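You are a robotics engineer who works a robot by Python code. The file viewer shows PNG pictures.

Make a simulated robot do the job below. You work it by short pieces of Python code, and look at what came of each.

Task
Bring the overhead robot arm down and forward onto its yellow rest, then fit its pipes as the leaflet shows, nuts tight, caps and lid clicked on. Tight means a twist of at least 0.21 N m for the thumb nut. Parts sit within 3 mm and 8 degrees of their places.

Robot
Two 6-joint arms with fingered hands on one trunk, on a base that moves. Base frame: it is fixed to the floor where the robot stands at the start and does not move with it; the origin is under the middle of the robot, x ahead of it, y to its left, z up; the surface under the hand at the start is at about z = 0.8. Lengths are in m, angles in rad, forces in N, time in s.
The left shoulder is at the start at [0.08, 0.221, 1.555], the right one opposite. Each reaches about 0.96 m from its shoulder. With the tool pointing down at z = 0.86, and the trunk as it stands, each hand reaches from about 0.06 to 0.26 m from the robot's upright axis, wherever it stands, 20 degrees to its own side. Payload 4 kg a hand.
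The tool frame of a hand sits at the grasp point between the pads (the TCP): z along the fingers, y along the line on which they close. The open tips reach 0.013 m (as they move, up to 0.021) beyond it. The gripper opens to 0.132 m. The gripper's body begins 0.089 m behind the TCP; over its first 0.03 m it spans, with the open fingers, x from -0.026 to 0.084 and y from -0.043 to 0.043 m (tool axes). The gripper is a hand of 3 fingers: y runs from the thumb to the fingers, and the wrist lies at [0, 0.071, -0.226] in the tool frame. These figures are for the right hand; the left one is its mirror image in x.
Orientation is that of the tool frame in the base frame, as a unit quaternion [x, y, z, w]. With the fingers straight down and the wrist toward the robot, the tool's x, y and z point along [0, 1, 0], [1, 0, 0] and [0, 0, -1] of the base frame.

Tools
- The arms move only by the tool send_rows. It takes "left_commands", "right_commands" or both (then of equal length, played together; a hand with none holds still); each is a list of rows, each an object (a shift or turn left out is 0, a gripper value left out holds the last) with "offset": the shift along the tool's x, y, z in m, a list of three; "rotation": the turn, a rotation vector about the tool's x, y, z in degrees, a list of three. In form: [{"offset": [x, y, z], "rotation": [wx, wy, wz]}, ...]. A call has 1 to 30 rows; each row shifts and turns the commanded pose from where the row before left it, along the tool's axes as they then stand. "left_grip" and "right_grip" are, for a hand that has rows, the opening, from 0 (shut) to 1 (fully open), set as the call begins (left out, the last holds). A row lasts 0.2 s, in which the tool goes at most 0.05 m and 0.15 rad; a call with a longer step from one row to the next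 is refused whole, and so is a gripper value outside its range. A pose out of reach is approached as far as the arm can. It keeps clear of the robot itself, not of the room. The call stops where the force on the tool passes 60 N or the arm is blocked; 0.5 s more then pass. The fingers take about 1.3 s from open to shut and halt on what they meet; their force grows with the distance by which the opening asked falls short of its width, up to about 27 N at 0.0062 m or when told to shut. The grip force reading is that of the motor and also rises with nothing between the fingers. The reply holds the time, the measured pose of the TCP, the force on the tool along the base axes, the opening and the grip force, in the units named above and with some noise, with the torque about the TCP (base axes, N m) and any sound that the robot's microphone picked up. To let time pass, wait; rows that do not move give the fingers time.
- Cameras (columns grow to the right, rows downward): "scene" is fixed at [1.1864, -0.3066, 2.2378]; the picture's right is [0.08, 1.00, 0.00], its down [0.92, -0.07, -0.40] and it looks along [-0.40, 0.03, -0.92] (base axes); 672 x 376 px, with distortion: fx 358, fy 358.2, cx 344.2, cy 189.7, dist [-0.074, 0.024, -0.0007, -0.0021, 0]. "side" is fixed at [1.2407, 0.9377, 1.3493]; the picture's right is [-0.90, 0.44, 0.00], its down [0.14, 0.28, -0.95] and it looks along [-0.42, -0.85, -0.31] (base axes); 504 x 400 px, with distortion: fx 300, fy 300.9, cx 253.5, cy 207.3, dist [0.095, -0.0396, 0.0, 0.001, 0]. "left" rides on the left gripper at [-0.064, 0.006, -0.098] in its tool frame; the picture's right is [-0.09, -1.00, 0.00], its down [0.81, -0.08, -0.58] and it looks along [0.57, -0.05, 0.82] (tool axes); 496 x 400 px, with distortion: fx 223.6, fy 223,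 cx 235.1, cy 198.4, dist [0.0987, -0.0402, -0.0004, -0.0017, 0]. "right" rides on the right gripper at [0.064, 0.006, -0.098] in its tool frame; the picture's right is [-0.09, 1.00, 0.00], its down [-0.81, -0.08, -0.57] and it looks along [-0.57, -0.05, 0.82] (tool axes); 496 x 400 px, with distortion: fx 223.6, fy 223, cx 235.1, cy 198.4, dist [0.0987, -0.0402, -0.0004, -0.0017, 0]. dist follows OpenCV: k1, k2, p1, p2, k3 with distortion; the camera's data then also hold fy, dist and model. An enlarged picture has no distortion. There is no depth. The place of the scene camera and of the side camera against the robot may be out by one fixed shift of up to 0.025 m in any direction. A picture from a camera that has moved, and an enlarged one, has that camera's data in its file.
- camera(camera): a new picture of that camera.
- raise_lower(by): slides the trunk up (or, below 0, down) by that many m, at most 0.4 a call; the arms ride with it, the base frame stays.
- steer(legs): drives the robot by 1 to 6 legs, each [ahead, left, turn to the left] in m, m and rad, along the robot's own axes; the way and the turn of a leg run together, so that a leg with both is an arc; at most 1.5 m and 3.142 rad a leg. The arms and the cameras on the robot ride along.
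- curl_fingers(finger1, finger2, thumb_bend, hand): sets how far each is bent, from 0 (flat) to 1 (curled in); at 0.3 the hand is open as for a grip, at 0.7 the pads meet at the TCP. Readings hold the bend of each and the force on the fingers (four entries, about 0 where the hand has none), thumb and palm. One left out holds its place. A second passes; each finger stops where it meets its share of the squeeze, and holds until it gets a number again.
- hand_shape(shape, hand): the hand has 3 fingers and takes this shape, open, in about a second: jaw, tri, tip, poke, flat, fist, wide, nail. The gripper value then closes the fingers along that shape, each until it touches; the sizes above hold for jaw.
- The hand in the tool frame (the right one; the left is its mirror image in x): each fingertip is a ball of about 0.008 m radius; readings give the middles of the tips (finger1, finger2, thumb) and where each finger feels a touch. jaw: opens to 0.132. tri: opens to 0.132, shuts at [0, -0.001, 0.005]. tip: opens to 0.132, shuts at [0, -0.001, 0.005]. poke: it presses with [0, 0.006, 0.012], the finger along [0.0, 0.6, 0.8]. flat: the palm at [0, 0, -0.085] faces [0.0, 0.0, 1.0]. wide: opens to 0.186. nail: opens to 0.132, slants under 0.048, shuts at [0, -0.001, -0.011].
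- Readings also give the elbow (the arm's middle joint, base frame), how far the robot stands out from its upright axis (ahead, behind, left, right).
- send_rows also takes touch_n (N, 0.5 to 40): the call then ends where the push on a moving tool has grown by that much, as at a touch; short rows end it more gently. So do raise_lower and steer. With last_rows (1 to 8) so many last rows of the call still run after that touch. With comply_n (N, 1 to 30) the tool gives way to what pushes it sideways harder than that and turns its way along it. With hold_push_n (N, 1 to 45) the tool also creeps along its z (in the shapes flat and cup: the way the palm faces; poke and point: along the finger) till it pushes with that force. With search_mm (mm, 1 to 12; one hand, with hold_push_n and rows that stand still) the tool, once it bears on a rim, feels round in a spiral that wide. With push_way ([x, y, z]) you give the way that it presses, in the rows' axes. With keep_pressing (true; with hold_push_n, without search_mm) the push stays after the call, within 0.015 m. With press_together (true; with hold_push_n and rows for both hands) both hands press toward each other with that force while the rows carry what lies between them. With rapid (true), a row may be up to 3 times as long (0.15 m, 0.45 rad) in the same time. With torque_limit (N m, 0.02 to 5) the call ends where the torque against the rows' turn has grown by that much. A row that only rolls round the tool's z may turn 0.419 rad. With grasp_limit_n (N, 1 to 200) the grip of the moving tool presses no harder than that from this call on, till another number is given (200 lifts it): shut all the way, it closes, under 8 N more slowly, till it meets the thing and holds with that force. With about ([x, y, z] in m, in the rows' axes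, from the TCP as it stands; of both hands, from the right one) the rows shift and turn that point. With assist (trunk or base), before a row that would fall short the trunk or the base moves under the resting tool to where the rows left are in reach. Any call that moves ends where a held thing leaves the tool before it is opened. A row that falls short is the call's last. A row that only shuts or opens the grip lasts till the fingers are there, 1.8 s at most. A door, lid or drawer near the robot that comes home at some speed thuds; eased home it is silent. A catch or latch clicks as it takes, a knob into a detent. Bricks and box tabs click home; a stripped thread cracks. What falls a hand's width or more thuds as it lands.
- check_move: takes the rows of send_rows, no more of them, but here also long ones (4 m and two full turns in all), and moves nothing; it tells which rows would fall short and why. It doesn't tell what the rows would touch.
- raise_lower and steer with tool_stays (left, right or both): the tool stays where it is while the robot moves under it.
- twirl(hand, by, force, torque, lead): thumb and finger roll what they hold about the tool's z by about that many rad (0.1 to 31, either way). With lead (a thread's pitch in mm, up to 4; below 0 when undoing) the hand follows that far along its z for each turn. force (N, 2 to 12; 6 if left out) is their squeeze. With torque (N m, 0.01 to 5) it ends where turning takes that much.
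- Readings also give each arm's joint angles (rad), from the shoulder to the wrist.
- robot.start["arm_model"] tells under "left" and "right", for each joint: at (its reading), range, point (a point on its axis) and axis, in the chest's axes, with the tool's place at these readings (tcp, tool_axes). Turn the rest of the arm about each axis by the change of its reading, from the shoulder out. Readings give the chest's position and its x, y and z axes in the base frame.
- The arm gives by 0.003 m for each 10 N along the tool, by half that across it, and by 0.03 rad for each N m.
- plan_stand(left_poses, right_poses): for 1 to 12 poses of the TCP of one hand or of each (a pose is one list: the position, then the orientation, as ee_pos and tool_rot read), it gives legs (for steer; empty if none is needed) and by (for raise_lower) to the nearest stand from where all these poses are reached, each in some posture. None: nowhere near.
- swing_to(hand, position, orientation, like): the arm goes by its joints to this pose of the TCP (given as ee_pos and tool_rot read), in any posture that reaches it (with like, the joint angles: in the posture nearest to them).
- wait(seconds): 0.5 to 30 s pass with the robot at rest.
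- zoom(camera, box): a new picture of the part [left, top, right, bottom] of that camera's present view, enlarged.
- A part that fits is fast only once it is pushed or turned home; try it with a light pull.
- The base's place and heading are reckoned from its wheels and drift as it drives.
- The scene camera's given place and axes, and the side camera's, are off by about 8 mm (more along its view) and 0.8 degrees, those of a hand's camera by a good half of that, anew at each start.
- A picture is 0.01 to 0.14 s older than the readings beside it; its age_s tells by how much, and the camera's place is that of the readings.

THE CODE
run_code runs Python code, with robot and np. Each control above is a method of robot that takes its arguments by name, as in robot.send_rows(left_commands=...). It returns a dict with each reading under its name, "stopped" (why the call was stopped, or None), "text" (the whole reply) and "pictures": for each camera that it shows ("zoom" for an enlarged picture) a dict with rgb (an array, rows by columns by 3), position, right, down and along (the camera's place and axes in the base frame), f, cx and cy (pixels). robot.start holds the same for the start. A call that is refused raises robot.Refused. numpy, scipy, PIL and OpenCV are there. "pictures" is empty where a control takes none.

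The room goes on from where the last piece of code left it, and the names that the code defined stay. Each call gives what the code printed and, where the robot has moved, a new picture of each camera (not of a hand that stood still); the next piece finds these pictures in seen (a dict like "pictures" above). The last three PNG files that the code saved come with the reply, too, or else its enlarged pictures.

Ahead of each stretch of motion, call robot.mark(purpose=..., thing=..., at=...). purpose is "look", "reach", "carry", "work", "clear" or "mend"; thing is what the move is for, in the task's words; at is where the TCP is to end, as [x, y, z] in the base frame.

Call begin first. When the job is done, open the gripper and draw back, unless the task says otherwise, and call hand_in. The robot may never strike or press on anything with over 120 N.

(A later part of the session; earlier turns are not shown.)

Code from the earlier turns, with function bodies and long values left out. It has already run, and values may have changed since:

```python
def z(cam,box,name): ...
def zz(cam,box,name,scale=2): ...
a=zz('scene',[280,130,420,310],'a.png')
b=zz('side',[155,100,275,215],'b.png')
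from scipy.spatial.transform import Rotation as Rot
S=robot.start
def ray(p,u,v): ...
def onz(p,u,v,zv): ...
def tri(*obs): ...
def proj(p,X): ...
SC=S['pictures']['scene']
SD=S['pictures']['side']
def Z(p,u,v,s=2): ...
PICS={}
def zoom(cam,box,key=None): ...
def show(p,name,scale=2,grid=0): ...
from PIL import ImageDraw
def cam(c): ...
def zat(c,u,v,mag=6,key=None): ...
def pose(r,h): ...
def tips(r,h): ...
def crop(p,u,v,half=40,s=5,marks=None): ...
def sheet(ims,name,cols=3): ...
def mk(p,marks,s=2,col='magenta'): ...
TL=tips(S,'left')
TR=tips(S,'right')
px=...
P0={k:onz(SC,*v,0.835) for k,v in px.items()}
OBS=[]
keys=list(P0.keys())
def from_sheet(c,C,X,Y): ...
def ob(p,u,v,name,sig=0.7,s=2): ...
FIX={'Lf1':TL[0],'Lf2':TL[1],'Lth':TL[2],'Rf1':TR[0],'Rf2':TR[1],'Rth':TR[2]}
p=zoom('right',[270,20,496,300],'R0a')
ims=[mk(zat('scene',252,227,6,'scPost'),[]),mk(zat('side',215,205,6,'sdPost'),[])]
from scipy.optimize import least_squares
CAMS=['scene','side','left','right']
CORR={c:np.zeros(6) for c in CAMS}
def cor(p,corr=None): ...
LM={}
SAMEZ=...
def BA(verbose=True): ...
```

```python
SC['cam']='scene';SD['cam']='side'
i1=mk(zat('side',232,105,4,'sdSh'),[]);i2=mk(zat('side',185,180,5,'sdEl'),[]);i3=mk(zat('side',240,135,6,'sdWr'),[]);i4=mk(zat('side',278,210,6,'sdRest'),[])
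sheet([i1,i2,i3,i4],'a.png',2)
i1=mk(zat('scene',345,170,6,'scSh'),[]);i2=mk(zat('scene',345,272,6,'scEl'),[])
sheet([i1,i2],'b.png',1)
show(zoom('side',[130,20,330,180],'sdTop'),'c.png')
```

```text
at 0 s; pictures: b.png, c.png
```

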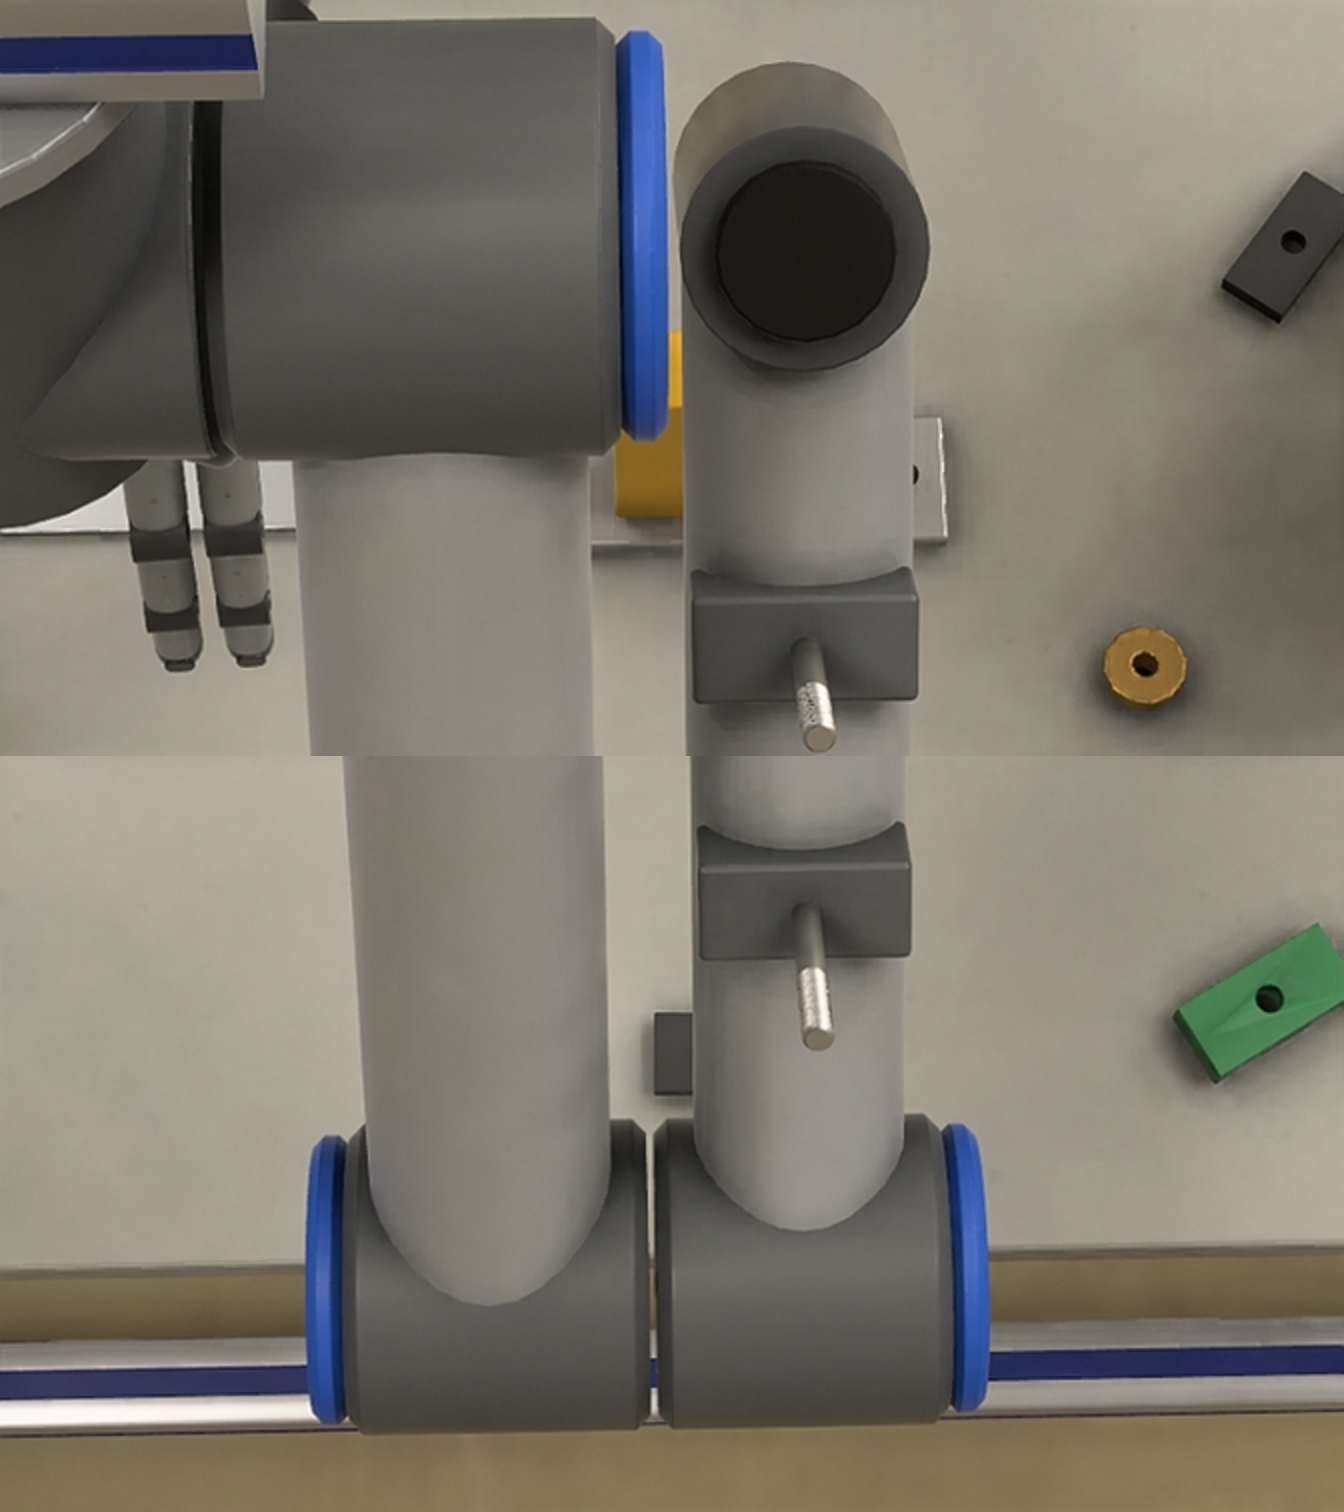

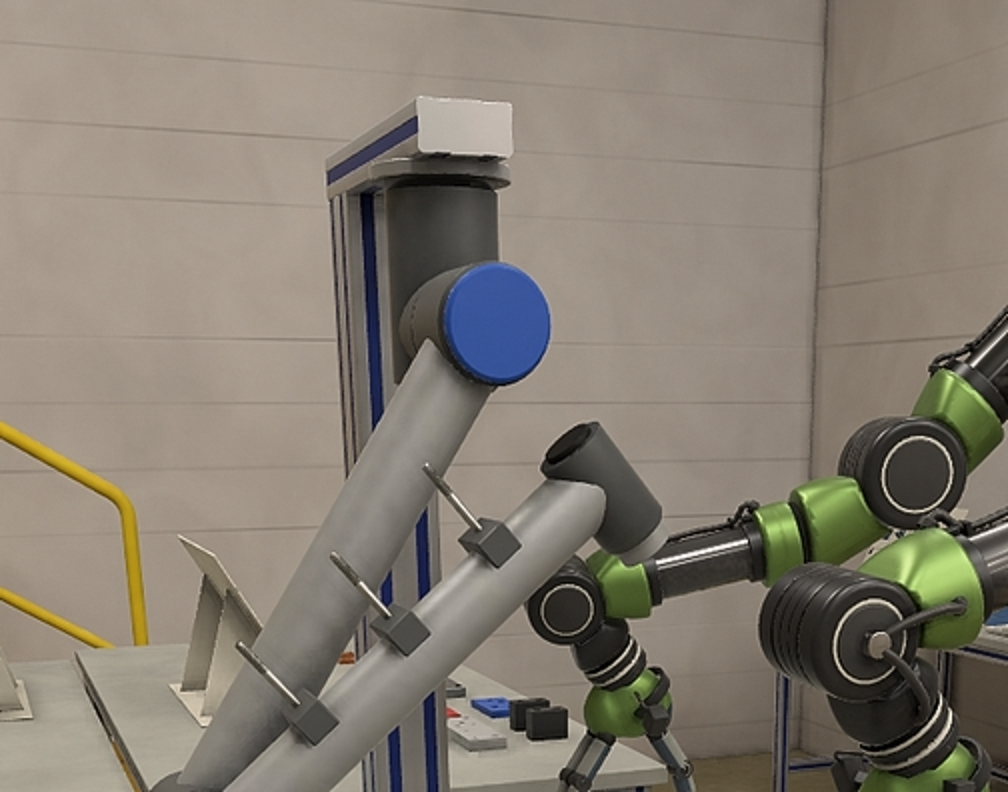

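View /workdir/runs/start0/a.png

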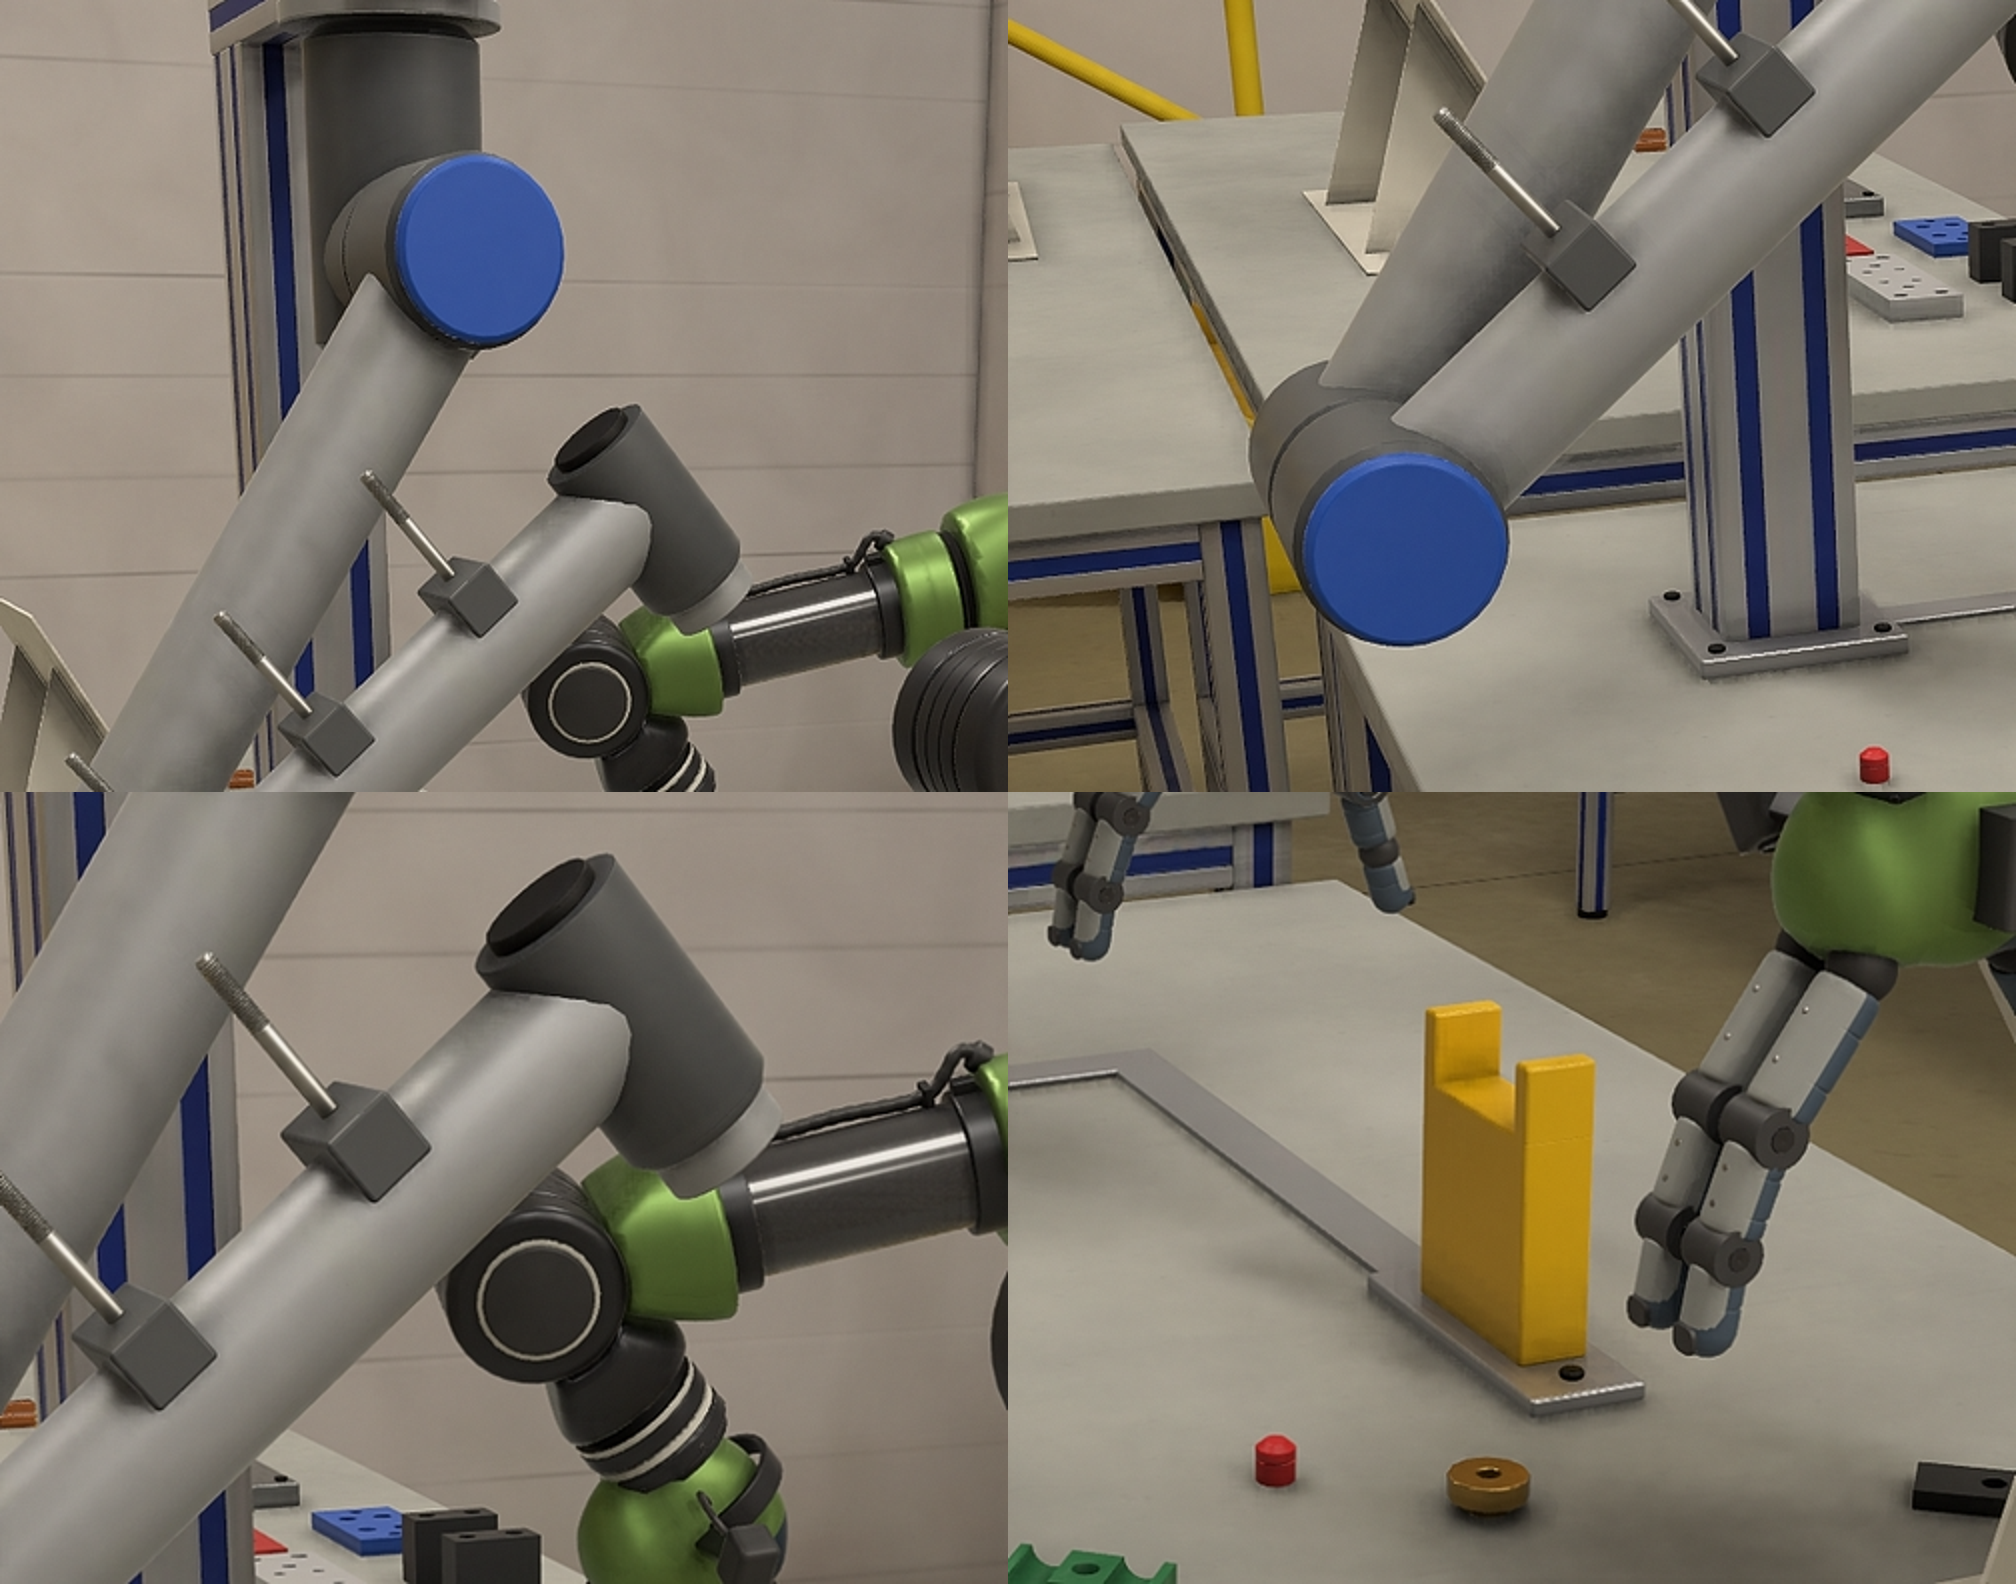

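```python
def Q(k,u,v,s=2): return (cor(PICS[k]),(u+.5)/s-.5,(v+.5)/s-.5)
def onplane(o,P,n):
    p,d=ray(*o);return p+d*((P-p)@n)/(d@n)
ya=np.arctan2(*((LM['sB']+LM['sC']-LM['sA']-LM['sD'])[[1,0]]));print('yaw',np.degrees(ya), np.degrees(np.arctan2(*(LM['st3']-LM['st1'])[[1,0]])))
YA=np.radians(-3.35);EX=np.array([np.cos(YA),np.sin(YA),0]);EY=np.array([-np.sin(YA),np.cos(YA),0]);EZ=np.array([0,0,1.])
RF=np.stack([EX,EY,EZ],1)
sh=tri(Q('sdSh',482,249),Q('scSh',666,236));el=tri(Q('sdEl',1407-1008,552),Q('scEl',980,1267-756))
wr=tri(Q('sdWr',538,903-792),Q('scSh',807,250));s1=tri(Q('sdWr',205,961-792),Q('scSh',819,738));s1b=tri(Q('sdWr',329,1106-792),Q('scSh',805,648))
s3=tri(Q('sdEl',1441-1008,114),Q('scEl',818,1038-756));s3b=tri(Q('sdEl',1552-1008,230),Q('scEl',805,912-756))
for n,v in [('sh',sh),('el',el),('wr',wr),('s1',s1),('s1b',s1b),('s3',s3),('s3b',s3b)]: print(n,v[0],np.array(v[1]),'F',RF.T@v[0])
r0=tri(Q('sdRest',1572-1008,1372-792),Q('scSh',908,474));print('rest screw',r0,RF.T@r0[0])
A=onz(*Q('sdRest',1521-1008,1364-792),0.807);B=onz(*Q('sdRest',1586-1008,1356-792),0.807);Cc=onz(*Q('sdRest',1422-1008,1294-792),0.807)
print('rest foot',RF.T@A,RF.T@B,RF.T@Cc)
for n,u,v in [('near top',1527,1066),('near floor',1516,1133),('far top',1428,1010),('far floor',1436,1093)]:
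    print(n,RF.T@onplane(Q('sdRest',u-1008,v-792),A,EX))
P=s1[0]
for n,u,v in [('flange',733,1150),('wrist bottom',690,1115)]: print(n,RF.T@onplane(Q('sdWr',u,v-792),P,EY))
for n,u,v in [('tubeL',684,450),('tubeR',913,450),('wristL',680,248),('wristR',930,248),('bossL',716,250),('bossR',896,250)]:
    print(n,RF.T@onz(*Q('scSh',u,v),{'t':1.245,'w':1.305,'b':1.312}[n[0]]))
print('upper arm',[RF.T@onz(*Q('scEl',u,1100-756),1.07) for u in (365,610)])
print('table',[onz(*Q('S0leaf',u,v),0.801) for u,v in [(1001,688),(738,618),(511,692),(145,405)]])
print('leaflet top',onplane(Q('S0leaf',635,268),onz(*Q('S0leaf',738,618),0.801),EY))
print('table front',onz(cor(SC),515,129,0.801),onz(cor(SC),330,130,0.801),onz(cor(SC),548,276,0.801),onz(cor(SC),175,283,0.801))
```

```text
yaw -3.1267869502439467 -3.416738245630446
sh [ 0.7489 -0.2652  1.4024] [0.0002 0.0002] F [ 0.7632 -0.221   1.4024]
el [ 1.0158 -0.1955  1.0058] [0.0002 0.0002] F [ 1.0255 -0.1358  1.0058]
wr [ 0.7083 -0.2276  1.3128] [0. 0.] F [ 0.7204 -0.1858  1.3128]
s1 [ 0.8255 -0.2348  1.2957] [0.0005 0.0005] F [ 0.8378 -0.1862  1.2957]
s1b [ 0.7842 -0.2326  1.2483] [0.0001 0.0001] F [ 0.7964 -0.1864  1.2483]
s3 [ 0.9787 -0.2439  1.1673] [0.0005 0.0005] F [ 0.9912 -0.1863  1.1673]
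s3b [ 0.9376 -0.2417  1.1187] [0.0004 0.0004] F [ 0.9501 -0.1865  1.1187]
rest screw (array([ 0.544 , -0.1571,  0.8115]), [0.00022056109171943373, 0.00022056109171947078]) [ 0.5523 -0.125   0.8115]
rest foot [ 0.5617 -0.1498  0.807 ] [ 0.5344 -0.1473  0.807 ] [ 0.5642 -0.234   0.807 ]
near top [ 0.5617 -0.1513  0.9287]
near floor [ 0.5617 -0.1589  0.8995]
far top [ 0.5617 -0.238   0.9274]
far floor [ 0.5617 -0.2293  0.8949]
flange [ 0.6477 -0.1862  1.2289]
wrist bottom [ 0.6643 -0.1862  1.2414]
tubeL [ 0.7411 -0.2148  1.245 ]
tubeR [ 0.742  -0.1574  1.245 ]
wristL [ 0.7153 -0.2159  1.305 ]
wristR [ 0.7163 -0.1558  1.305 ]
bossL [ 0.7196 -0.2075  1.312 ]
bossR [ 0.7203 -0.1645  1.312 ]
upper arm [array([ 0.9876, -0.3038,  1.07  ]), array([ 0.9888, -0.2382,  1.07  ])]
table [array([0.3419, 0.5854, 0.801 ]), array([0.4168, 0.469 , 0.801 ]), array([0.6076, 0.4592, 0.801 ]), array([0.5835, 0.0408, 0.801 ])]
leaflet top [0.5625 0.4604 1.0638]
table front [0.3387 0.5828 0.801 ] [ 0.2845 -0.2918  0.801 ] [1.0249 0.5399 0.801 ] [ 0.9332 -0.9433  0.801 ]
at 0 s; pictures: none, as the robot has not moved
```

```python
from scipy.spatial.transform import Slerp
from scipy.interpolate import CubicSpline,PchipInterpolator
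AM=S['arm_model']
def rodr(a,t):
    K=np.array([[0,-a[2],a[1]],[a[2],0,-a[0]],[-a[1],a[0],0]]);return np.eye(3)+np.sin(t)*K+(1-np.cos(t))*K@K
JI=[0,1,3,4,5,6]
MOD={}
for h in('left','right'):
    m=AM[h];ax=np.array(m['axis'],float)[JI];ax/=np.linalg.norm(ax,axis=1)[:,None]
    R0=np.array(m['tool_axes']).T;U,_,Vt=np.linalg.svd(R0)
    MOD[h]=dict(q0=np.array(m['at'])[JI],rng=np.array(m['range'])[JI],P=np.array(m['point'])[JI],A=ax,tcp=np.array(m['tcp']),R=U@Vt)
def fk(h,q):
    m=MOD[h];R=np.eye(3);t=np.zeros(3);Ps=[];As=[]
    for i in range(6):
        Ps.append(R@m['P'][i]+t);As.append(R@m['A'][i])
        Ri=rodr(m['A'][i],q[i]-m['q0'][i]);t=t+R@(m['P'][i]-Ri@m['P'][i]);R=R@Ri
    return R@m['tcp']+t,R@m['R'],np.array(Ps),np.array(As)
def ik(h,p,R,q,ch,it=30):
    # ch=(pos,Rchest)
    pl=ch[1].T@(p-ch[0]);Rl=ch[1].T@R;q=q.copy()
    for k in range(it):
        x,Rx,Ps,As=fk(h,q)
        e=np.r_[pl-x,0.3*Rot.from_matrix(Rl@Rx.T).as_rotvec()]
        if np.abs(e).max()<1e-4:break
        J=np.vstack([np.cross(As,x-Ps).T,0.3*As.T])
        dq=J.T@np.linalg.solve(J@J.T+1e-5*np.eye(6),e);n=np.abs(dq).max()
        q+=dq*min(1,0.4/n);q[2]=max(q[2],0.035)
    return q,np.abs(e).max()
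def margin(h,q): r=MOD[h]['rng'];return np.minimum(q-r[:,0],r[:,1]-q)
def chest(r): return np.array(r['chest position'],float),np.array(r['chest axes'],float).T
def joints(r,h): return np.array(r[h+'_joint angles'],float)[JI]
def Ry(a): return rodr(np.array([0,1.,0]),a)
def Rz(a): return rodr(np.array([0,0,1.]),a)
def Rx(a): return rodr(np.array([1.,0,0]),a)
RD=np.array([[0,1,0],[1,0,0],[0,0,-1.]]).T
rad=np.radians
def DOWN(yaw): return Rz(rad(yaw))@RD   # tool y points along heading 'yaw' (deg)
# ---- room
YP=-0.1863;SHO=np.array([0.7632,1.4024]);L1=0.4755
def F(x,y,z): return RF@np.array([x,y,z],float)
def armpt(a1,a2,s,t=0,y=0):
    e=SHO+L1*np.array([np.sin(a1),-np.cos(a1)]);p=e+s*np.array([-np.cos(a2),np.sin(a2)])+t*np.array([np.sin(a2),np.cos(a2)])
    return F(p[0],YP+y,p[1])
A1,A2=np.arctan2(0.2623,0.3966),rad(39.9)
OV=[A1,A2]
def dseg(X,a,b):
    d=b-a;t=np.clip((X-a)@d/(d@d),0,1);return np.linalg.norm(X-a-t[:,None]*d,axis=1)
def dbox(X,c,R,hs):
    q=np.abs((X-c)@R)-hs;return np.linalg.norm(np.maximum(q,0),axis=1)+np.minimum(q.max(1),0)
def room(X,ov=None):
    a1,a2=ov or OV;D={}
    D['table']=dbox(X,F(0.645,-0.15,0.75),RF,np.array([0.345,0.755,0.051]))
    Rl=RF@Ry(rad(29));D['leaflet']=dbox(X,F(0.462,0.283,0.932),Rl,np.array([0.003,0.212,0.152]))
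    D['gusset']=np.minimum(*[dseg(X,F(0.512,y,1.02),F(0.572,y,0.80)) for y in(0.155,0.412)])
    D['post']=dbox(X,F(0.762,-0.592,1.2),RF,np.array([0.042,0.042,0.42]))
    D['beam']=dbox(X,F(0.762,-0.47,1.60),RF,np.array([0.045,0.17,0.04]))
    D['ovbase']=dseg(X,F(0.763,-0.37,1.38),F(0.763,-0.37,1.56))-0.056
    D['ovsh']=dbox(X,F(0.763,-0.27,1.4024),RF,np.array([0.03,0.03,0.03]))-0.02
    D['ovup']=dseg(X,F(0.763,-0.272,1.4024),armpt(a1,a2,0,0,-0.086))-0.034
    D['ovel']=dseg(X,armpt(a1,a2,0,0,0.02),armpt(a1,a2,0,0,-0.11))-0.045
    D['ovfore']=dseg(X,armpt(a1,a2,0),armpt(a1,a2,0.43))-0.03
    D['ovwr']=dseg(X,armpt(a1,a2,0.431,0.015),armpt(a1,a2,0.431,-0.05))-0.031
    D['stud']=np.min([dseg(X,armpt(a1,a2,s,0.03),armpt(a1,a2,s,0.1)) for s in(.13,.23,.33)],0)-0.004
    D['rest']=dbox(X,F(0.548,YP,0.865),RF,np.array([0.015,0.043,0.064]))
    return D
def body(h,q,ch,opening=0.132):
    x,R,Ps,As=fk(h,q);sg=1 if h=='right' else -1
    sh,el,wr=Ps[1],Ps[2],Ps[4];B=[]
    for t in np.linspace(0.2,1,6):B.append((sh+(el-sh)*t,0.06,'upper'))
    for t in np.linspace(0,1,8):B.append((el+(wr-el)*t,0.045,'fore'))
    for s_ in(-1,1):B+=[(el+s_*0.03*As[2],0.06,'elbow'),(wr+s_*0.03*As[4],0.052,'wrist')]
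    for v,r,n in[((0,0.03,-0.175),0.042,'hand'),((0,0,-0.125),0.046,'palm'),((sg*0.068,0.006,-0.105),0.022,'cam'),((sg*0.04,0.006,-0.12),0.025,'cam')]:B.append((x+R@np.array(v),r,n))
    o=opening/2+0.008
    for sy,xs in((1,(-0.012,0.012)),(-1,(0,))):
        for xx in xs:
            for yy,zz,r in((o,0.005,0.008),(o*.8+0.014,-0.025,0.011),(o*.45+0.024,-0.055,0.012)):B.append((x+R@np.array([xx,sy*yy,zz]),r,'finger'))
    X=np.array([b[0] for b in B])@ch[1].T+ch[0]
    return X,np.array([b[1] for b in B]),[b[2] for b in B]
def clear(h,q,ch,opening=0.132,ov=None,skip=()):
    X,r,n=body(h,q,ch,opening);D=room(X,ov);best=(9,None,None)
    for k,d in D.items():
        d=d-r
        for i in np.argsort(d):
            if (n[i],k) in skip or (n[i],'*') in skip: continue
            if d[i]<best[0]:best=(float(d[i]),n[i],k)
            break
    return best
def path(wps,v=0.04,w=0.12,ease=True):
    # smooth path through waypoints [(p,R),...]; returns poses for rows (without the start)
    P=np.array([a[0] for a in wps]);Rs=Rot.from_matrix(np.array([a[1] for a in wps]))
    d=np.array([max(np.linalg.norm(P[i+1]-P[i])/v,(Rs[i].inv()*Rs[i+1]).magnitude()/w,1e-3) for i in range(len(P)-1)])
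    T=np.r_[0,np.cumsum(d)];sp=PchipInterpolator(T,P);sl=Slerp(T,Rs)
    tt=np.linspace(0,T[-1],600);pp=sp(tt);rr=sl(tt)
    ds=np.maximum(np.linalg.norm(np.diff(pp,axis=0),axis=1)/v,(rr[:-1].inv()*rr[1:]).magnitude()/w)+1e-9;ss=np.r_[0,np.cumsum(ds)]
    n=int(np.ceil(ss[-1]+(1.2 if ease else 0)-1e-6));n=max(n,1)
    wts=np.ones(n)
    if ease and n>=3: wts[0]=0.55;wts[-1]=0.4
    s_=np.cumsum(wts)/wts.sum()*ss[-1];ts=np.clip(np.interp(s_,ss,tt),0,T[-1])
    return [(sp(t),sl(t).as_matrix()) for t in ts]
def rows(start,poses):
    p,R=start;out=[]
    for p2,R2 in poses:
        out.append({'offset':(R.T@(p2-p)).tolist(),'rotation':np.degrees(Rot.from_matrix(R.T@R2).as_rotvec()).tolist()});p,R=p2,R2
    return out
def sim(h,poses,q,ch,opening=0.132,ovs=None,skip=(),verbose=False):
    worst=(9,);mm=np.full(6,9.);em=0;dq=0
    for i,(p,R) in enumerate(poses):
        q2,e=ik(h,p,R,q,ch);dq=max(dq,np.abs(q2-q).max());q=q2;c=clear(h,q,ch,opening,None if ovs is None else ovs[i],skip)
        mm=np.minimum(mm,margin(h,q));em=max(em,e)
        if c[0]<worst[0]:worst=c+(i,)
        if verbose:print(i,p,q,round(e,4),c)
    return dict(q=q,margin=mm,err=round(em,4),dq=round(dq,2),clear=worst,n=len(poses))
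ST=S
for h in('left','right'):
    x,R,_,_=fk(h,joints(S,h));ch=chest(S);print(ch[1]@x+ch[0],S[h+'_ee_pos'],clear(h,joints(S,h),ch))
# grasp on the overhead arm's wrist: test tilts and sides
def lowerposes(tilt,sgn,s0=0.431,t0=0.0,n=16):
    out=[];ovs=[]
    for t in np.linspace(0,1,n):
        a1=A1*(1-t**1.3);a2=A2*(1-t)
        zt=RF@np.array([np.cos(a2+rad(tilt)),0,-np.sin(a2+rad(tilt))]);yt=sgn*EY
        out.append((armpt(a1,a2,s0,t0),np.stack([np.cross(yt,zt),yt,zt],1)));ovs.append((a1,a2))
    return out,ovs
for sgn in(1,-1):
  for tilt in(0,15,30,45):
    ps,ovs=lowerposes(tilt,sgn)
    pp=path([pose(S,'right'),ps[0]]);q=sim('right',pp,joints(S,'right'),ch)['q']
    print(sgn,tilt,q,sim('right',ps,q,ch,0.06,ovs,skip=[('finger','ovwr'),('finger','ovfore')]))
```

```text
[0.6386 0.1776 0.988 ] [0.643, 0.1764, 0.9859] (0.02553880477751794, 'finger', 'leaflet')
[ 0.5645 -0.398   0.9453] [0.5689, -0.4006, 0.9429] (0.08263958144335568, 'wrist', 'ovwr')
1 0 [-0.1686  0.359   1.9739 -0.8616 -1.6005 -1.382 ] {'q': array([-1.368 , -0.4059,  1.1864, -1.1568, -1.9498,  0.8709]), 'margin': array([0.4995, 0.6315, 0.4498, 1.3703, 0.0573, 1.62  ]), 'err': np.float64(0.0001), 'dq': np.float64(0.23), 'clear': (0.04799093933572346, 'palm', 'ovwr', 0), 'n': 16}
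1 15 [-0.1484  0.5143  1.8556 -0.835  -1.8138 -1.5862] {'q': array([-1.2932, -0.5279,  1.4859, -1.1075, -1.8417,  0.5572]), 'margin': array([0.5743, 0.5786, 0.4218, 1.5607, 0.1654, 1.4158]), 'err': np.float64(0.0001), 'dq': np.float64(0.24), 'clear': (0.04497278501165276, 'palm', 'ovwr', 0), 'n': 16}
1 30 [-0.1283  0.6659  1.6704 -0.8356 -1.9801 -1.7451] {'q': array([-1.0898, -0.6011,  1.7125, -1.0636, -1.6828,  0.2028]), 'margin': array([0.7777, 0.5467, 0.4223, 1.7346, 0.027 , 1.2568]), 'err': np.float64(0.0001), 'dq': np.float64(0.22), 'clear': (0.031259843210923385, 'palm', 'ovsh', 0), 'n': 16}
1 45 [-0.1103  0.813   1.423  -0.8425 -2.0979 -1.8637] {'q': array([-0.8311, -0.6161,  1.8731, -0.9714, -1.554 , -0.2069]), 'margin': array([ 1.0364,  0.5359,  0.4476,  1.8904, -0.0908,  1.1382]), 'err': np.float64(0.0001), 'dq': np.float64(0.21), 'clear': (0.0068611797899710975, 'palm', 'ovsh', 0), 'n': 16}
-1 0 [ 0.1565  0.3397  2.0052  0.7719 -1.5409  1.4541] {'q': array([ 1.2992, -0.5112,  1.2241,  1.287 , -1.8083, -0.8921]), 'margin': array([0.5683, 0.5557, 0.4169, 1.1678, 0.1989, 1.5479]), 'err': np.float64(0.0001), 'dq': np.float64(0.42), 'clear': (0.0469406531069984, 'cam', 'ovsh', 0), 'n': 16}
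-1 15 [ 0.1475  0.4975  1.8861  0.7649 -1.7648  1.6544] {'q': array([ 1.1455, -0.6363,  1.5186,  1.27  , -1.6184, -0.5485]), 'margin': array([0.722 , 0.4933, 0.3886, 1.3909, 0.2423, 1.3476]), 'err': np.float64(0.0), 'dq': np.float64(0.38), 'clear': (0.02213665318855198, 'cam', 'ovsh', 0), 'n': 16}
-1 30 [ 0.1387  0.6503  1.7008  0.7871 -1.9349  1.8134] {'q': array([ 0.8146, -0.7047,  1.7439,  1.2477, -1.3386, -0.1295]), 'margin': array([1.0529, 0.4472, 0.3891, 1.5977, 0.0722, 1.1886]), 'err': np.float64(0.0), 'dq': np.float64(0.24), 'clear': (0.00681101370571752, 'cam', 'ovsh', 0), 'n': 16}
-1 45 [ 0.1309  0.7971  1.4549  0.8172 -2.053   1.9353] {'q': array([ 0.5416, -0.7047,  1.9045,  1.0797, -1.197 ,  0.3592]), 'margin': array([ 1.3259,  0.4473,  0.4148,  1.7826, -0.0459,  1.0667]), 'err': np.float64(0.0001), 'dq': np.float64(0.21), 'clear': (0.0014680074549690905, 'hand', 'ovsh', 0), 'n': 16}
at 0 s; pictures: none, as the robot has not moved
```

```python
show(zoom('scene',[290,0,470,140],'scCol'),'a.png');show(zoom('side',[300,0,504,400],'sdCol'),'b.png')
for h,sgn,tilt in [('right',1,15),('right',1,30),('right',-1,15),('right',-1,25),('left',1,15),('left',1,30)]:
    ps,ovs=lowerposes(tilt,sgn,n=8)
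    st=pose(S,h);pre=(st[0]+[0,0,0.15],st[1])
    r=robot.check_move(**{h+'_commands':rows(st,[pre]+ps)})
    print(h,sgn,tilt,r['text'])
```

```text
right 1 15 right hand would fall short: row 1, 2, 3, 4, 5, 6, 7, 8, 9 (row 1: joint 5 at its end (1 is at the shoulder); short by 0.15 m and 0.0 rad; another posture of the arm reaches the last pose; with assist the robot looks for a place from which the rows are in reach)
right fingertips at the last pose, as now bent (base frame): [[0.325, -0.13, 0.915], [0.331, -0.13, 0.938], [0.318, -0.278, 0.927]]
right 1 30 right hand would fall short: row 1, 2, 3, 4, 5, 6, 7, 8, 9 (row 1: joint 5 at its end (1 is at the shoulder); short by 0.15 m and 0.0 rad; another posture of the arm reaches the last pose; with assist the robot looks for a place from which the rows are in reach)
right fingertips at the last pose, as now bent (base frame): [[0.322, -0.129, 0.915], [0.333, -0.13, 0.936], [0.318, -0.278, 0.926]]
right -1 15 right hand would fall short: row 1, 2, 3, 4, 5, 6, 7, 8, 9 (row 1: joint 5 at its end (1 is at the shoulder); short by 0.15 m and 0.0 rad; another posture of the arm reaches the last pose; with assist the robot looks for a place from which the rows are in reach)
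right fingertips at the last pose, as now bent (base frame): [[0.322, -0.278, 0.938], [0.316, -0.277, 0.915], [0.327, -0.129, 0.927]]
right -1 25 right hand would fall short: row 1, 2, 3, 4, 5, 6, 7, 8, 9 (row 1: joint 5 at its end (1 is at the shoulder); short by 0.15 m and 0.0 rad; no clear posture reaches the last pose from here; it does with the base 0.1 m ahead and 0.0 to the left; it does with the tool turned by [0.105, 0.0, 0.244] rad about the base axes; with assist the robot looks for a place from which the rows are in reach)
right fingertips at the last pose, as now bent (base frame): [[0.324, -0.278, 0.937], [0.314, -0.277, 0.915], [0.327, -0.129, 0.926]]
left 1 15 left hand would fall short: row 1, 2, 3, 4, 5, 6, 7, 8, 9 (row 1: joint 5 at its end (1 is at the shoulder); short by 0.142 m and 0.0 rad; another posture of the arm reaches the last pose; with assist the robot looks for a place from which the rows are in reach)
left fingertips at the last pose, as now bent (base frame): [[0.33, -0.131, 0.937], [0.324, -0.131, 0.914], [0.317, -0.28, 0.925]]
left 1 30 left hand would fall short: row 1, 2, 3, 4, 5, 6, 7, 8, 9 (row 1: joint 5 at its end (1 is at the shoulder); short by 0.142 m and 0.0 rad; another posture of the arm reaches the last pose; with assist the robot looks for a place from which the rows are in reach)
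left fingertips at the last pose, as now bent (base frame): [[0.332, -0.131, 0.935], [0.32, -0.131, 0.914], [0.317, -0.28, 0.924]]
at 0 s; pictures: scene, side, a.png, b.png
```

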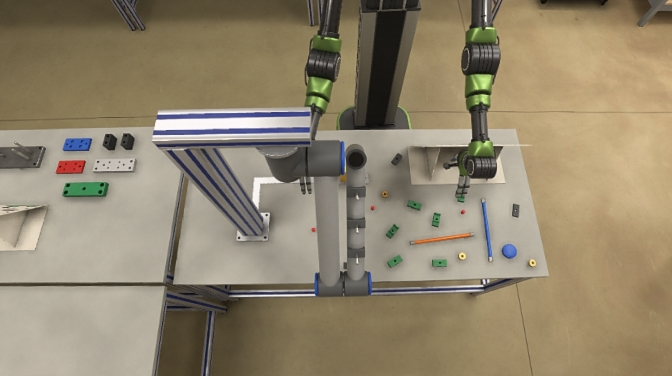

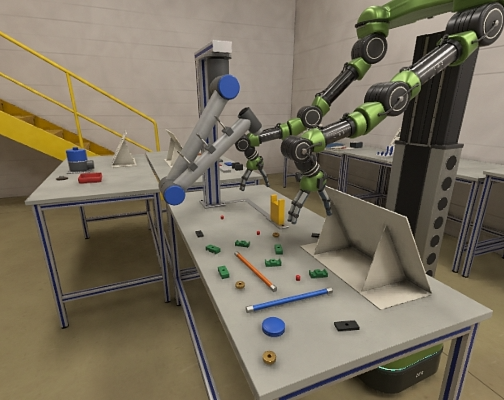

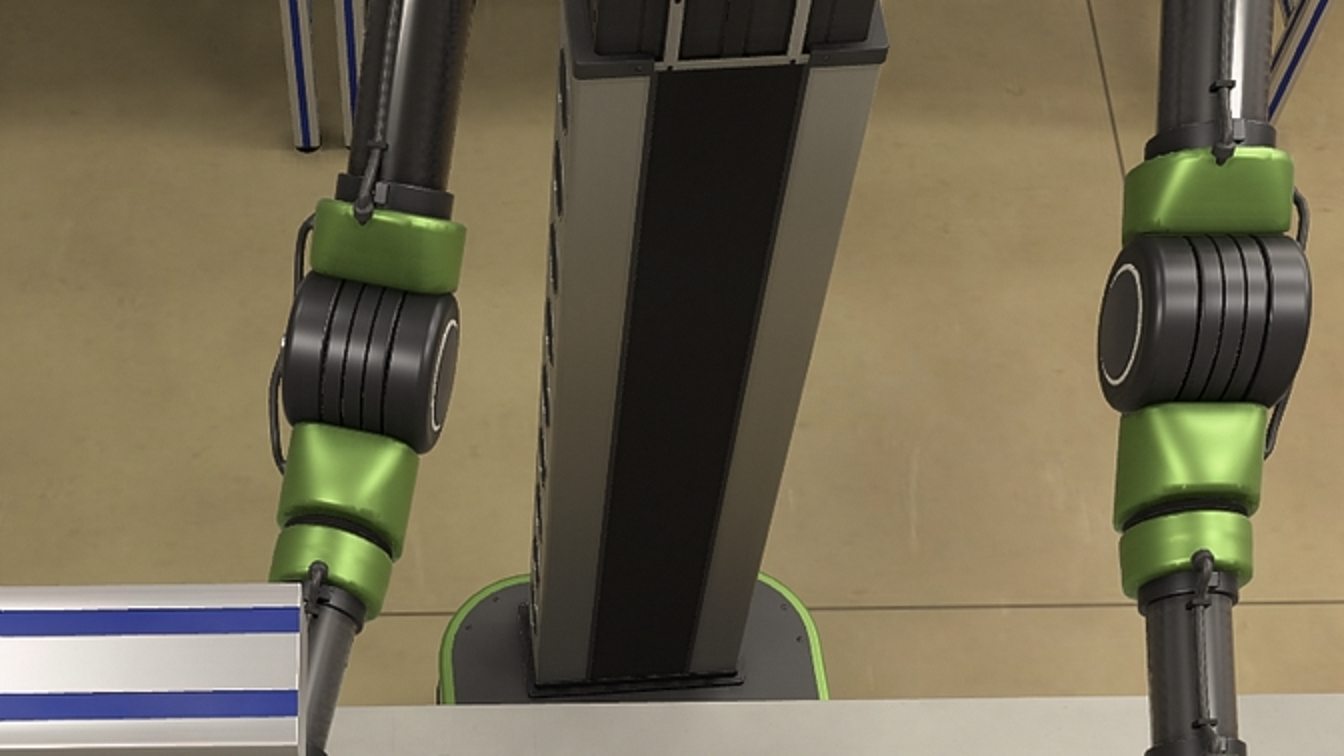

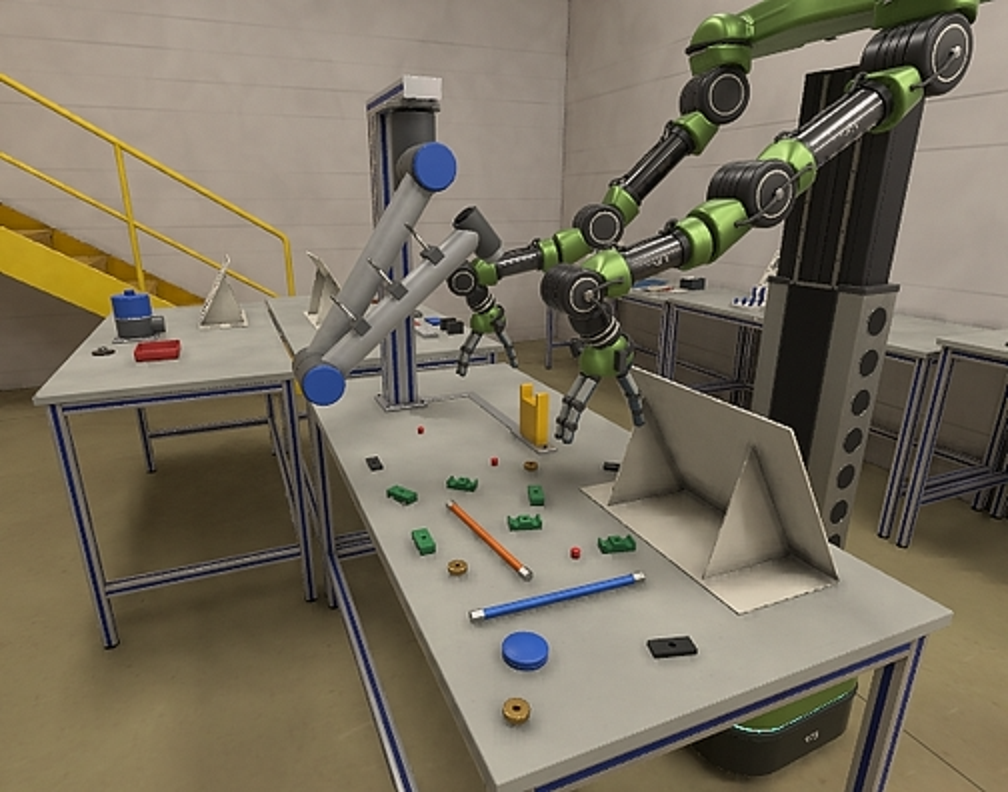

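```python
print('col',tri(Q('scCol',886,46),Q('sdCol',866,291)),tri(Q('scCol',573,64),Q('sdCol',772,283)))
print('col foot',tri(Q('scCol',886,46),Q('sdCol',866,291))[0], onz(*Q('scCol',735,675),0.25),onz(*Q('scCol',540,683),0.25),onz(*Q('scCol',828,700),0.22),onz(*Q('scCol',440,700),0.22))
def chk(h,poses,st=None,step=1):
    st=st or pose(ST,h)
    ps=poses[step-1::step]
    if (len(poses)%step): ps=ps+[poses[-1]]
    r=robot.check_move(**{h+'_commands':rows(st,ps)})
    return r['text'].split('\n')[0]
for h,sgn,tilt in [('right',1,15),('right',1,25),('right',-1,15),('right',-1,25),('left',1,15),('left',1,25)]:
    ps,ovs=lowerposes(tilt,sgn,n=12)
    st=pose(S,h);pp=path([st,ps[0]],v=0.06,w=0.2)
    print(h,sgn,tilt,len(pp),chk(h,pp+ps[1:]))
```

```text
col (array([-0.0643,  0.1214,  1.1581]), [0.002022418953600211, 0.002022418953600308]) (array([-0.0766, -0.1248,  1.1463]), [0.0016467677401824832, 0.0016467677401823173])
col foot [-0.0643  0.1214  1.1581] [-0.0718  0.1256  0.25  ] [-0.0782 -0.117   0.25  ] [-0.0456  0.2436  0.22  ] [-0.0818 -0.2413  0.22  ]
right 1 15 10 right hand would fall short: row 1, 2, 3, 4, 5, 6, 7, 8, 9, 10, 11, 12, 13, 14, 15, 16, 17, 18, 19, 20 (row 1: joint 5 at its end (1 is at the shoulder); short by 0.024 m and 0.087 rad; another posture of the arm reaches the last pose; with assist the robot looks for a place from which the rows are in reach)
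right 1 25 10 right hand would fall short: row 1, 2, 3, 4, 5, 6, 7, 8, 9, 10, 11, 12, 13, 14, 15, 16, 17, 18, 19, 20, 21 (row 1: joint 5 at its end (1 is at the shoulder); short by 0.024 m and 0.087 rad; another posture of the arm reaches the last pose; with assist the robot looks for a place from which the rows are in reach)
right -1 15 10 right hand would fall short: row 1, 2, 3, 4, 5, 6, 7, 8, 9, 10, 11, 12, 13, 14, 15, 16, 17, 18, 19, 20, 21 (row 1: joint 5 at its end (1 is at the shoulder); short by 0.024 m and 0.105 rad; another posture of the arm reaches the last pose; with assist the robot looks for a place from which the rows are in reach)
right -1 25 10 right hand would fall short: row 1, 2, 3, 4, 5, 6, 7, 8, 9, 10, 11, 12, 13, 14, 15, 16, 17, 18, 19, 20, 21 (row 1: joint 5 at its end (1 is at the shoulder); short by 0.024 m and 0.105 rad; no clear posture reaches the last pose from here; it does with the base 0.1 m ahead and 0.0 to the left; it does with the tool turned by [0.105, 0.0, 0.244] rad about the base axes; with assist the robot looks for a place from which the rows are in reach)
left 1 15 10 left hand would fall short: row 1, 2, 3, 4, 5, 6, 7, 8, 9, 10, 11, 12, 13, 14, 15, 16, 19, 20, 21 (row 1: joint 5 at its end (1 is at the shoulder); short by 0.019 m and 0.052 rad; another posture of the arm reaches the last pose; with assist the robot looks for a place from which the rows are in reach)
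left 1 25 10 left hand would fall short: row 1, 2, 3, 4, 5, 6, 7, 8, 9, 10, 11, 12, 13, 14, 15, 16, 17, 18, 20, 21 (row 1: joint 5 at its end (1 is at the shoulder); short by 0.017 m and 0.052 rad; another posture of the arm reaches the last pose; with assist the robot looks for a place from which the rows are in reach)
at 0 s; pictures: scene, side
```

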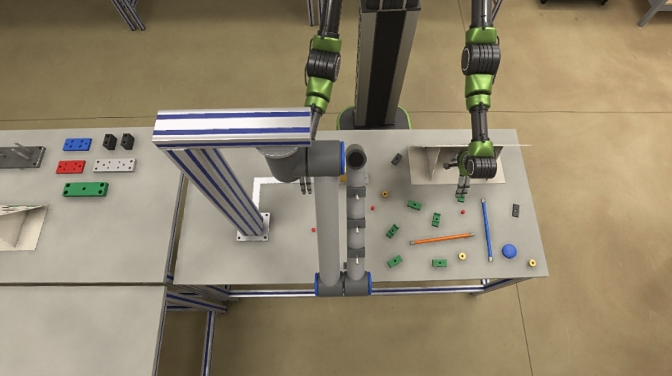

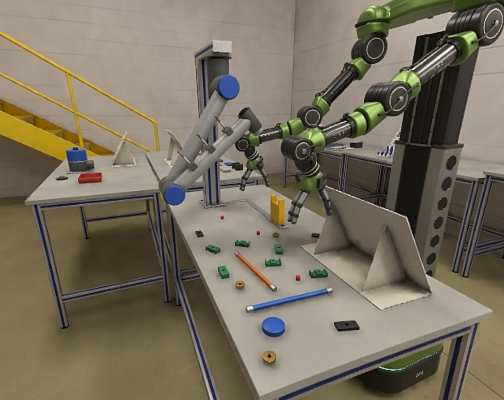

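```python
def handcam(h,p,R):
    C=S['pictures'][h];p0,R0=pose(S,h);q=dict(C);q['cam']=h;T=R@R0.T
    q['position']=p+T@(np.array(C['position'])-p0)
    for k in('right','down','along'):q[k]=T@np.array(C[k])
    return cor(q)
LEAF=np.array([F(0.389,0.072,0.803),F(0.389,0.492,0.803),F(0.535,0.492,1.064),F(0.535,0.072,1.064)])
nL=RF@np.array([-0.875,0,0.483])
ch=chest(S);res=[]
ps,ovs=lowerposes(20,1,n=12);g=ps[0];pre=(g[0]-0.09*g[1][:,2],g[1])
st=pose(S,'right')
w1=(st[0]+[-0.02,0.0,0.05],Rz(rad(15))@Ry(rad(-20))@RD)
q1=sim('right',path([st,w1]),joints(S,'right'),ch)['q']
for x in(0.3,0.35,0.4):
 for y in(-0.1,-0.03,0.04):
  for z_ in(1.05,1.12,1.19):
   for th in(25,40,55):
    for psi in(20,40,60):
      R=Rz(rad(psi))@Ry(rad(-th))@DOWN(90);p=np.array([x,y,z_]);C=handcam('right',p,R);uv=proj(C,LEAF)
      if ((LEAF-C['position'])@C['along']).min()<0.05 or uv[:,0].min()<5 or uv[:,0].max()>490 or uv[:,1].min()<5 or uv[:,1].max()>390:continue
      e=np.vstack([uv+(np.roll(uv,1,0)-uv)*t for t in(0,.25,.5,.75)])
      if ((e[:,1]>130)&(e[:,0]>355)|(e[:,1]>170)&(e[:,0]<110)).any():continue
      d=C['position']-LEAF;rr=np.linalg.norm(d,axis=1);qual=((d@nL)/rr**2).min()
      qq,er=ik('right',p,R,np.array([-0.6,0.1,1.6,-0.8,-1.3,-1.3]),ch)
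      if er>1e-3 or margin('right',qq).min()<0.15:continue
      c=clear('right',qq,ch)
      if c[0]<0.05:continue
      res.append((round(qual,2),round(np.linalg.norm(p-st[0])+np.linalg.norm(p-pre[0]),2),x,y,z_,th,psi,qq,c))
res.sort(key=lambda r:-r[0]+1.5*r[1])
for r in res[:10]:print(r)
```

```text
(np.float64(0.8), np.float64(1.06), 0.3, 0.04, 1.05, 25, 40, array([-1.187 , -0.2726,  2.1583, -0.8321, -1.8031, -1.1588]), (0.15621581726250397, 'finger', 'leaflet'))
(np.float64(0.45), np.float64(0.83), 0.4, -0.03, 1.12, 25, 60, array([-0.5927, -0.2576,  2.3603, -0.4554, -1.4285, -1.9593]), (0.12792179974566342, 'finger', 'leaflet'))
(np.float64(0.34), np.float64(0.77), 0.4, -0.1, 1.05, 25, 60, array([-0.3302, -0.4125,  2.2608, -0.3093, -1.1031, -2.095 ]), (0.12807955170925236, 'finger', 'rest'))
(np.float64(0.42), np.float64(0.83), 0.35, -0.1, 1.05, 25, 60, array([-0.4218, -0.5535,  2.3437, -0.3857, -1.0787, -1.9786]), (0.15593438412841348, 'finger', 'rest'))
(np.float64(0.33), np.float64(0.77), 0.4, -0.1, 1.05, 40, 60, array([-0.1567, -0.524 ,  2.2356, -0.031 , -0.7682, -2.1866]), (0.12871775607977093, 'finger', 'rest'))
(np.float64(0.4), np.float64(0.83), 0.35, -0.1, 1.05, 40, 60, array([-0.2125, -0.6719,  2.3062, -0.1043, -0.6948, -2.0959]), (0.15629704036359243, 'finger', 'rest'))
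(np.float64(0.49), np.float64(0.89), 0.3, -0.1, 1.05, 25, 60, array([-0.5761, -0.6942,  2.4073, -0.5054, -1.0747, -1.7852]), (0.1925811746881533, 'finger', 'rest'))
(np.float64(0.51), np.float64(0.91), 0.35, -0.03, 1.05, 25, 60, array([-0.7227, -0.4368,  2.2765, -0.561 , -1.2567, -1.7208]), (0.13569705445035185, 'finger', 'leaflet'))
(np.float64(0.47), np.float64(0.89), 0.3, -0.1, 1.05, 40, 60, array([-0.3278, -0.8215,  2.3568, -0.2775, -0.6193, -1.8797]), (0.19275107912793293, 'finger', 'rest'))
(np.float64(0.42), np.float64(0.86), 0.4, -0.03, 1.05, 25, 60, array([-0.5928, -0.3216,  2.1967, -0.4812, -1.2252, -1.8535]), (0.11052042367537152, 'finger', 'leaflet'))
at 0 s; pictures: none, as the robot has not moved
```

```python
res=[]
for x in(0.24,0.28,0.32):
 for y in(0.04,0.08,0.12):
  for z_ in(1.0,1.05,1.1):
   for th in(25,35,45,55):
    for psi in(20,30,40,50):
      R=Rz(rad(psi))@Ry(rad(-th))@DOWN(90);p=np.array([x,y,z_]);C=handcam('right',p,R);uv=proj(C,LEAF)
      if ((LEAF-C['position'])@C['along']).min()<0.05 or uv[:,0].min()<5 or uv[:,0].max()>490 or uv[:,1].min()<5 or uv[:,1].max()>390:continue
      e=np.vstack([uv+(np.roll(uv,1,0)-uv)*t for t in(0,.25,.5,.75)])
      if ((e[:,1]>130)&(e[:,0]>360)|(e[:,1]>175)&(e[:,0]<110)).any():continue
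      d=C['position']-LEAF;rr=np.linalg.norm(d,axis=1);qual=((d@nL)/rr**2).min()
      qq,er=ik('right',p,R,np.array([-0.6,0.1,1.6,-0.8,-1.3,-1.3]),ch)
      if er>1e-3 or margin('right',qq).min()<0.12:continue
      c=clear('right',qq,ch)
      if c[0]<0.05:continue
      res.append((round(float(qual),2),round(float(np.linalg.norm(p-st[0])+np.linalg.norm(p-pre[0])),2),x,y,z_,th,psi,qq))
res.sort(key=lambda r:-r[0]+0.7*r[1])
for r in res[:8]:print(r)
```

```text
(0.96, 1.13, 0.32, 0.12, 1.1, 55, 40, array([-1.3785, -0.2629,  2.0765, -1.1077, -1.5952, -0.6812]))
(0.87, 1.13, 0.24, 0.04, 1.05, 35, 40, array([-1.5018, -0.3984,  2.1937, -0.9232, -1.8687, -0.7944]))
(0.82, 1.06, 0.28, 0.04, 1.1, 35, 40, array([-1.3329, -0.3517,  2.3094, -0.9379, -1.836 , -1.0299]))
(0.83, 1.08, 0.28, 0.04, 1.05, 25, 40, array([-1.2568, -0.2918,  2.1736, -0.8412, -1.8498, -1.1098]))
(0.83, 1.08, 0.28, 0.04, 1.05, 35, 40, array([-1.3327, -0.381 ,  2.1818, -0.9101, -1.741 , -0.9016]))
(0.84, 1.13, 0.24, 0.04, 1.05, 45, 40, array([-1.6045, -0.4599,  2.1598, -1.0114, -1.8134, -0.5695]))
(0.77, 1.03, 0.32, 0.04, 1.05, 25, 40, array([-1.1208, -0.25  ,  2.1398, -0.8212, -1.7596, -1.2054]))
(0.76, 1.02, 0.32, 0.04, 1.1, 25, 40, array([-1.1208, -0.209 ,  2.2565, -0.8501, -1.8655, -1.3258]))
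at 0 s; pictures: none, as the robot has not moved
```

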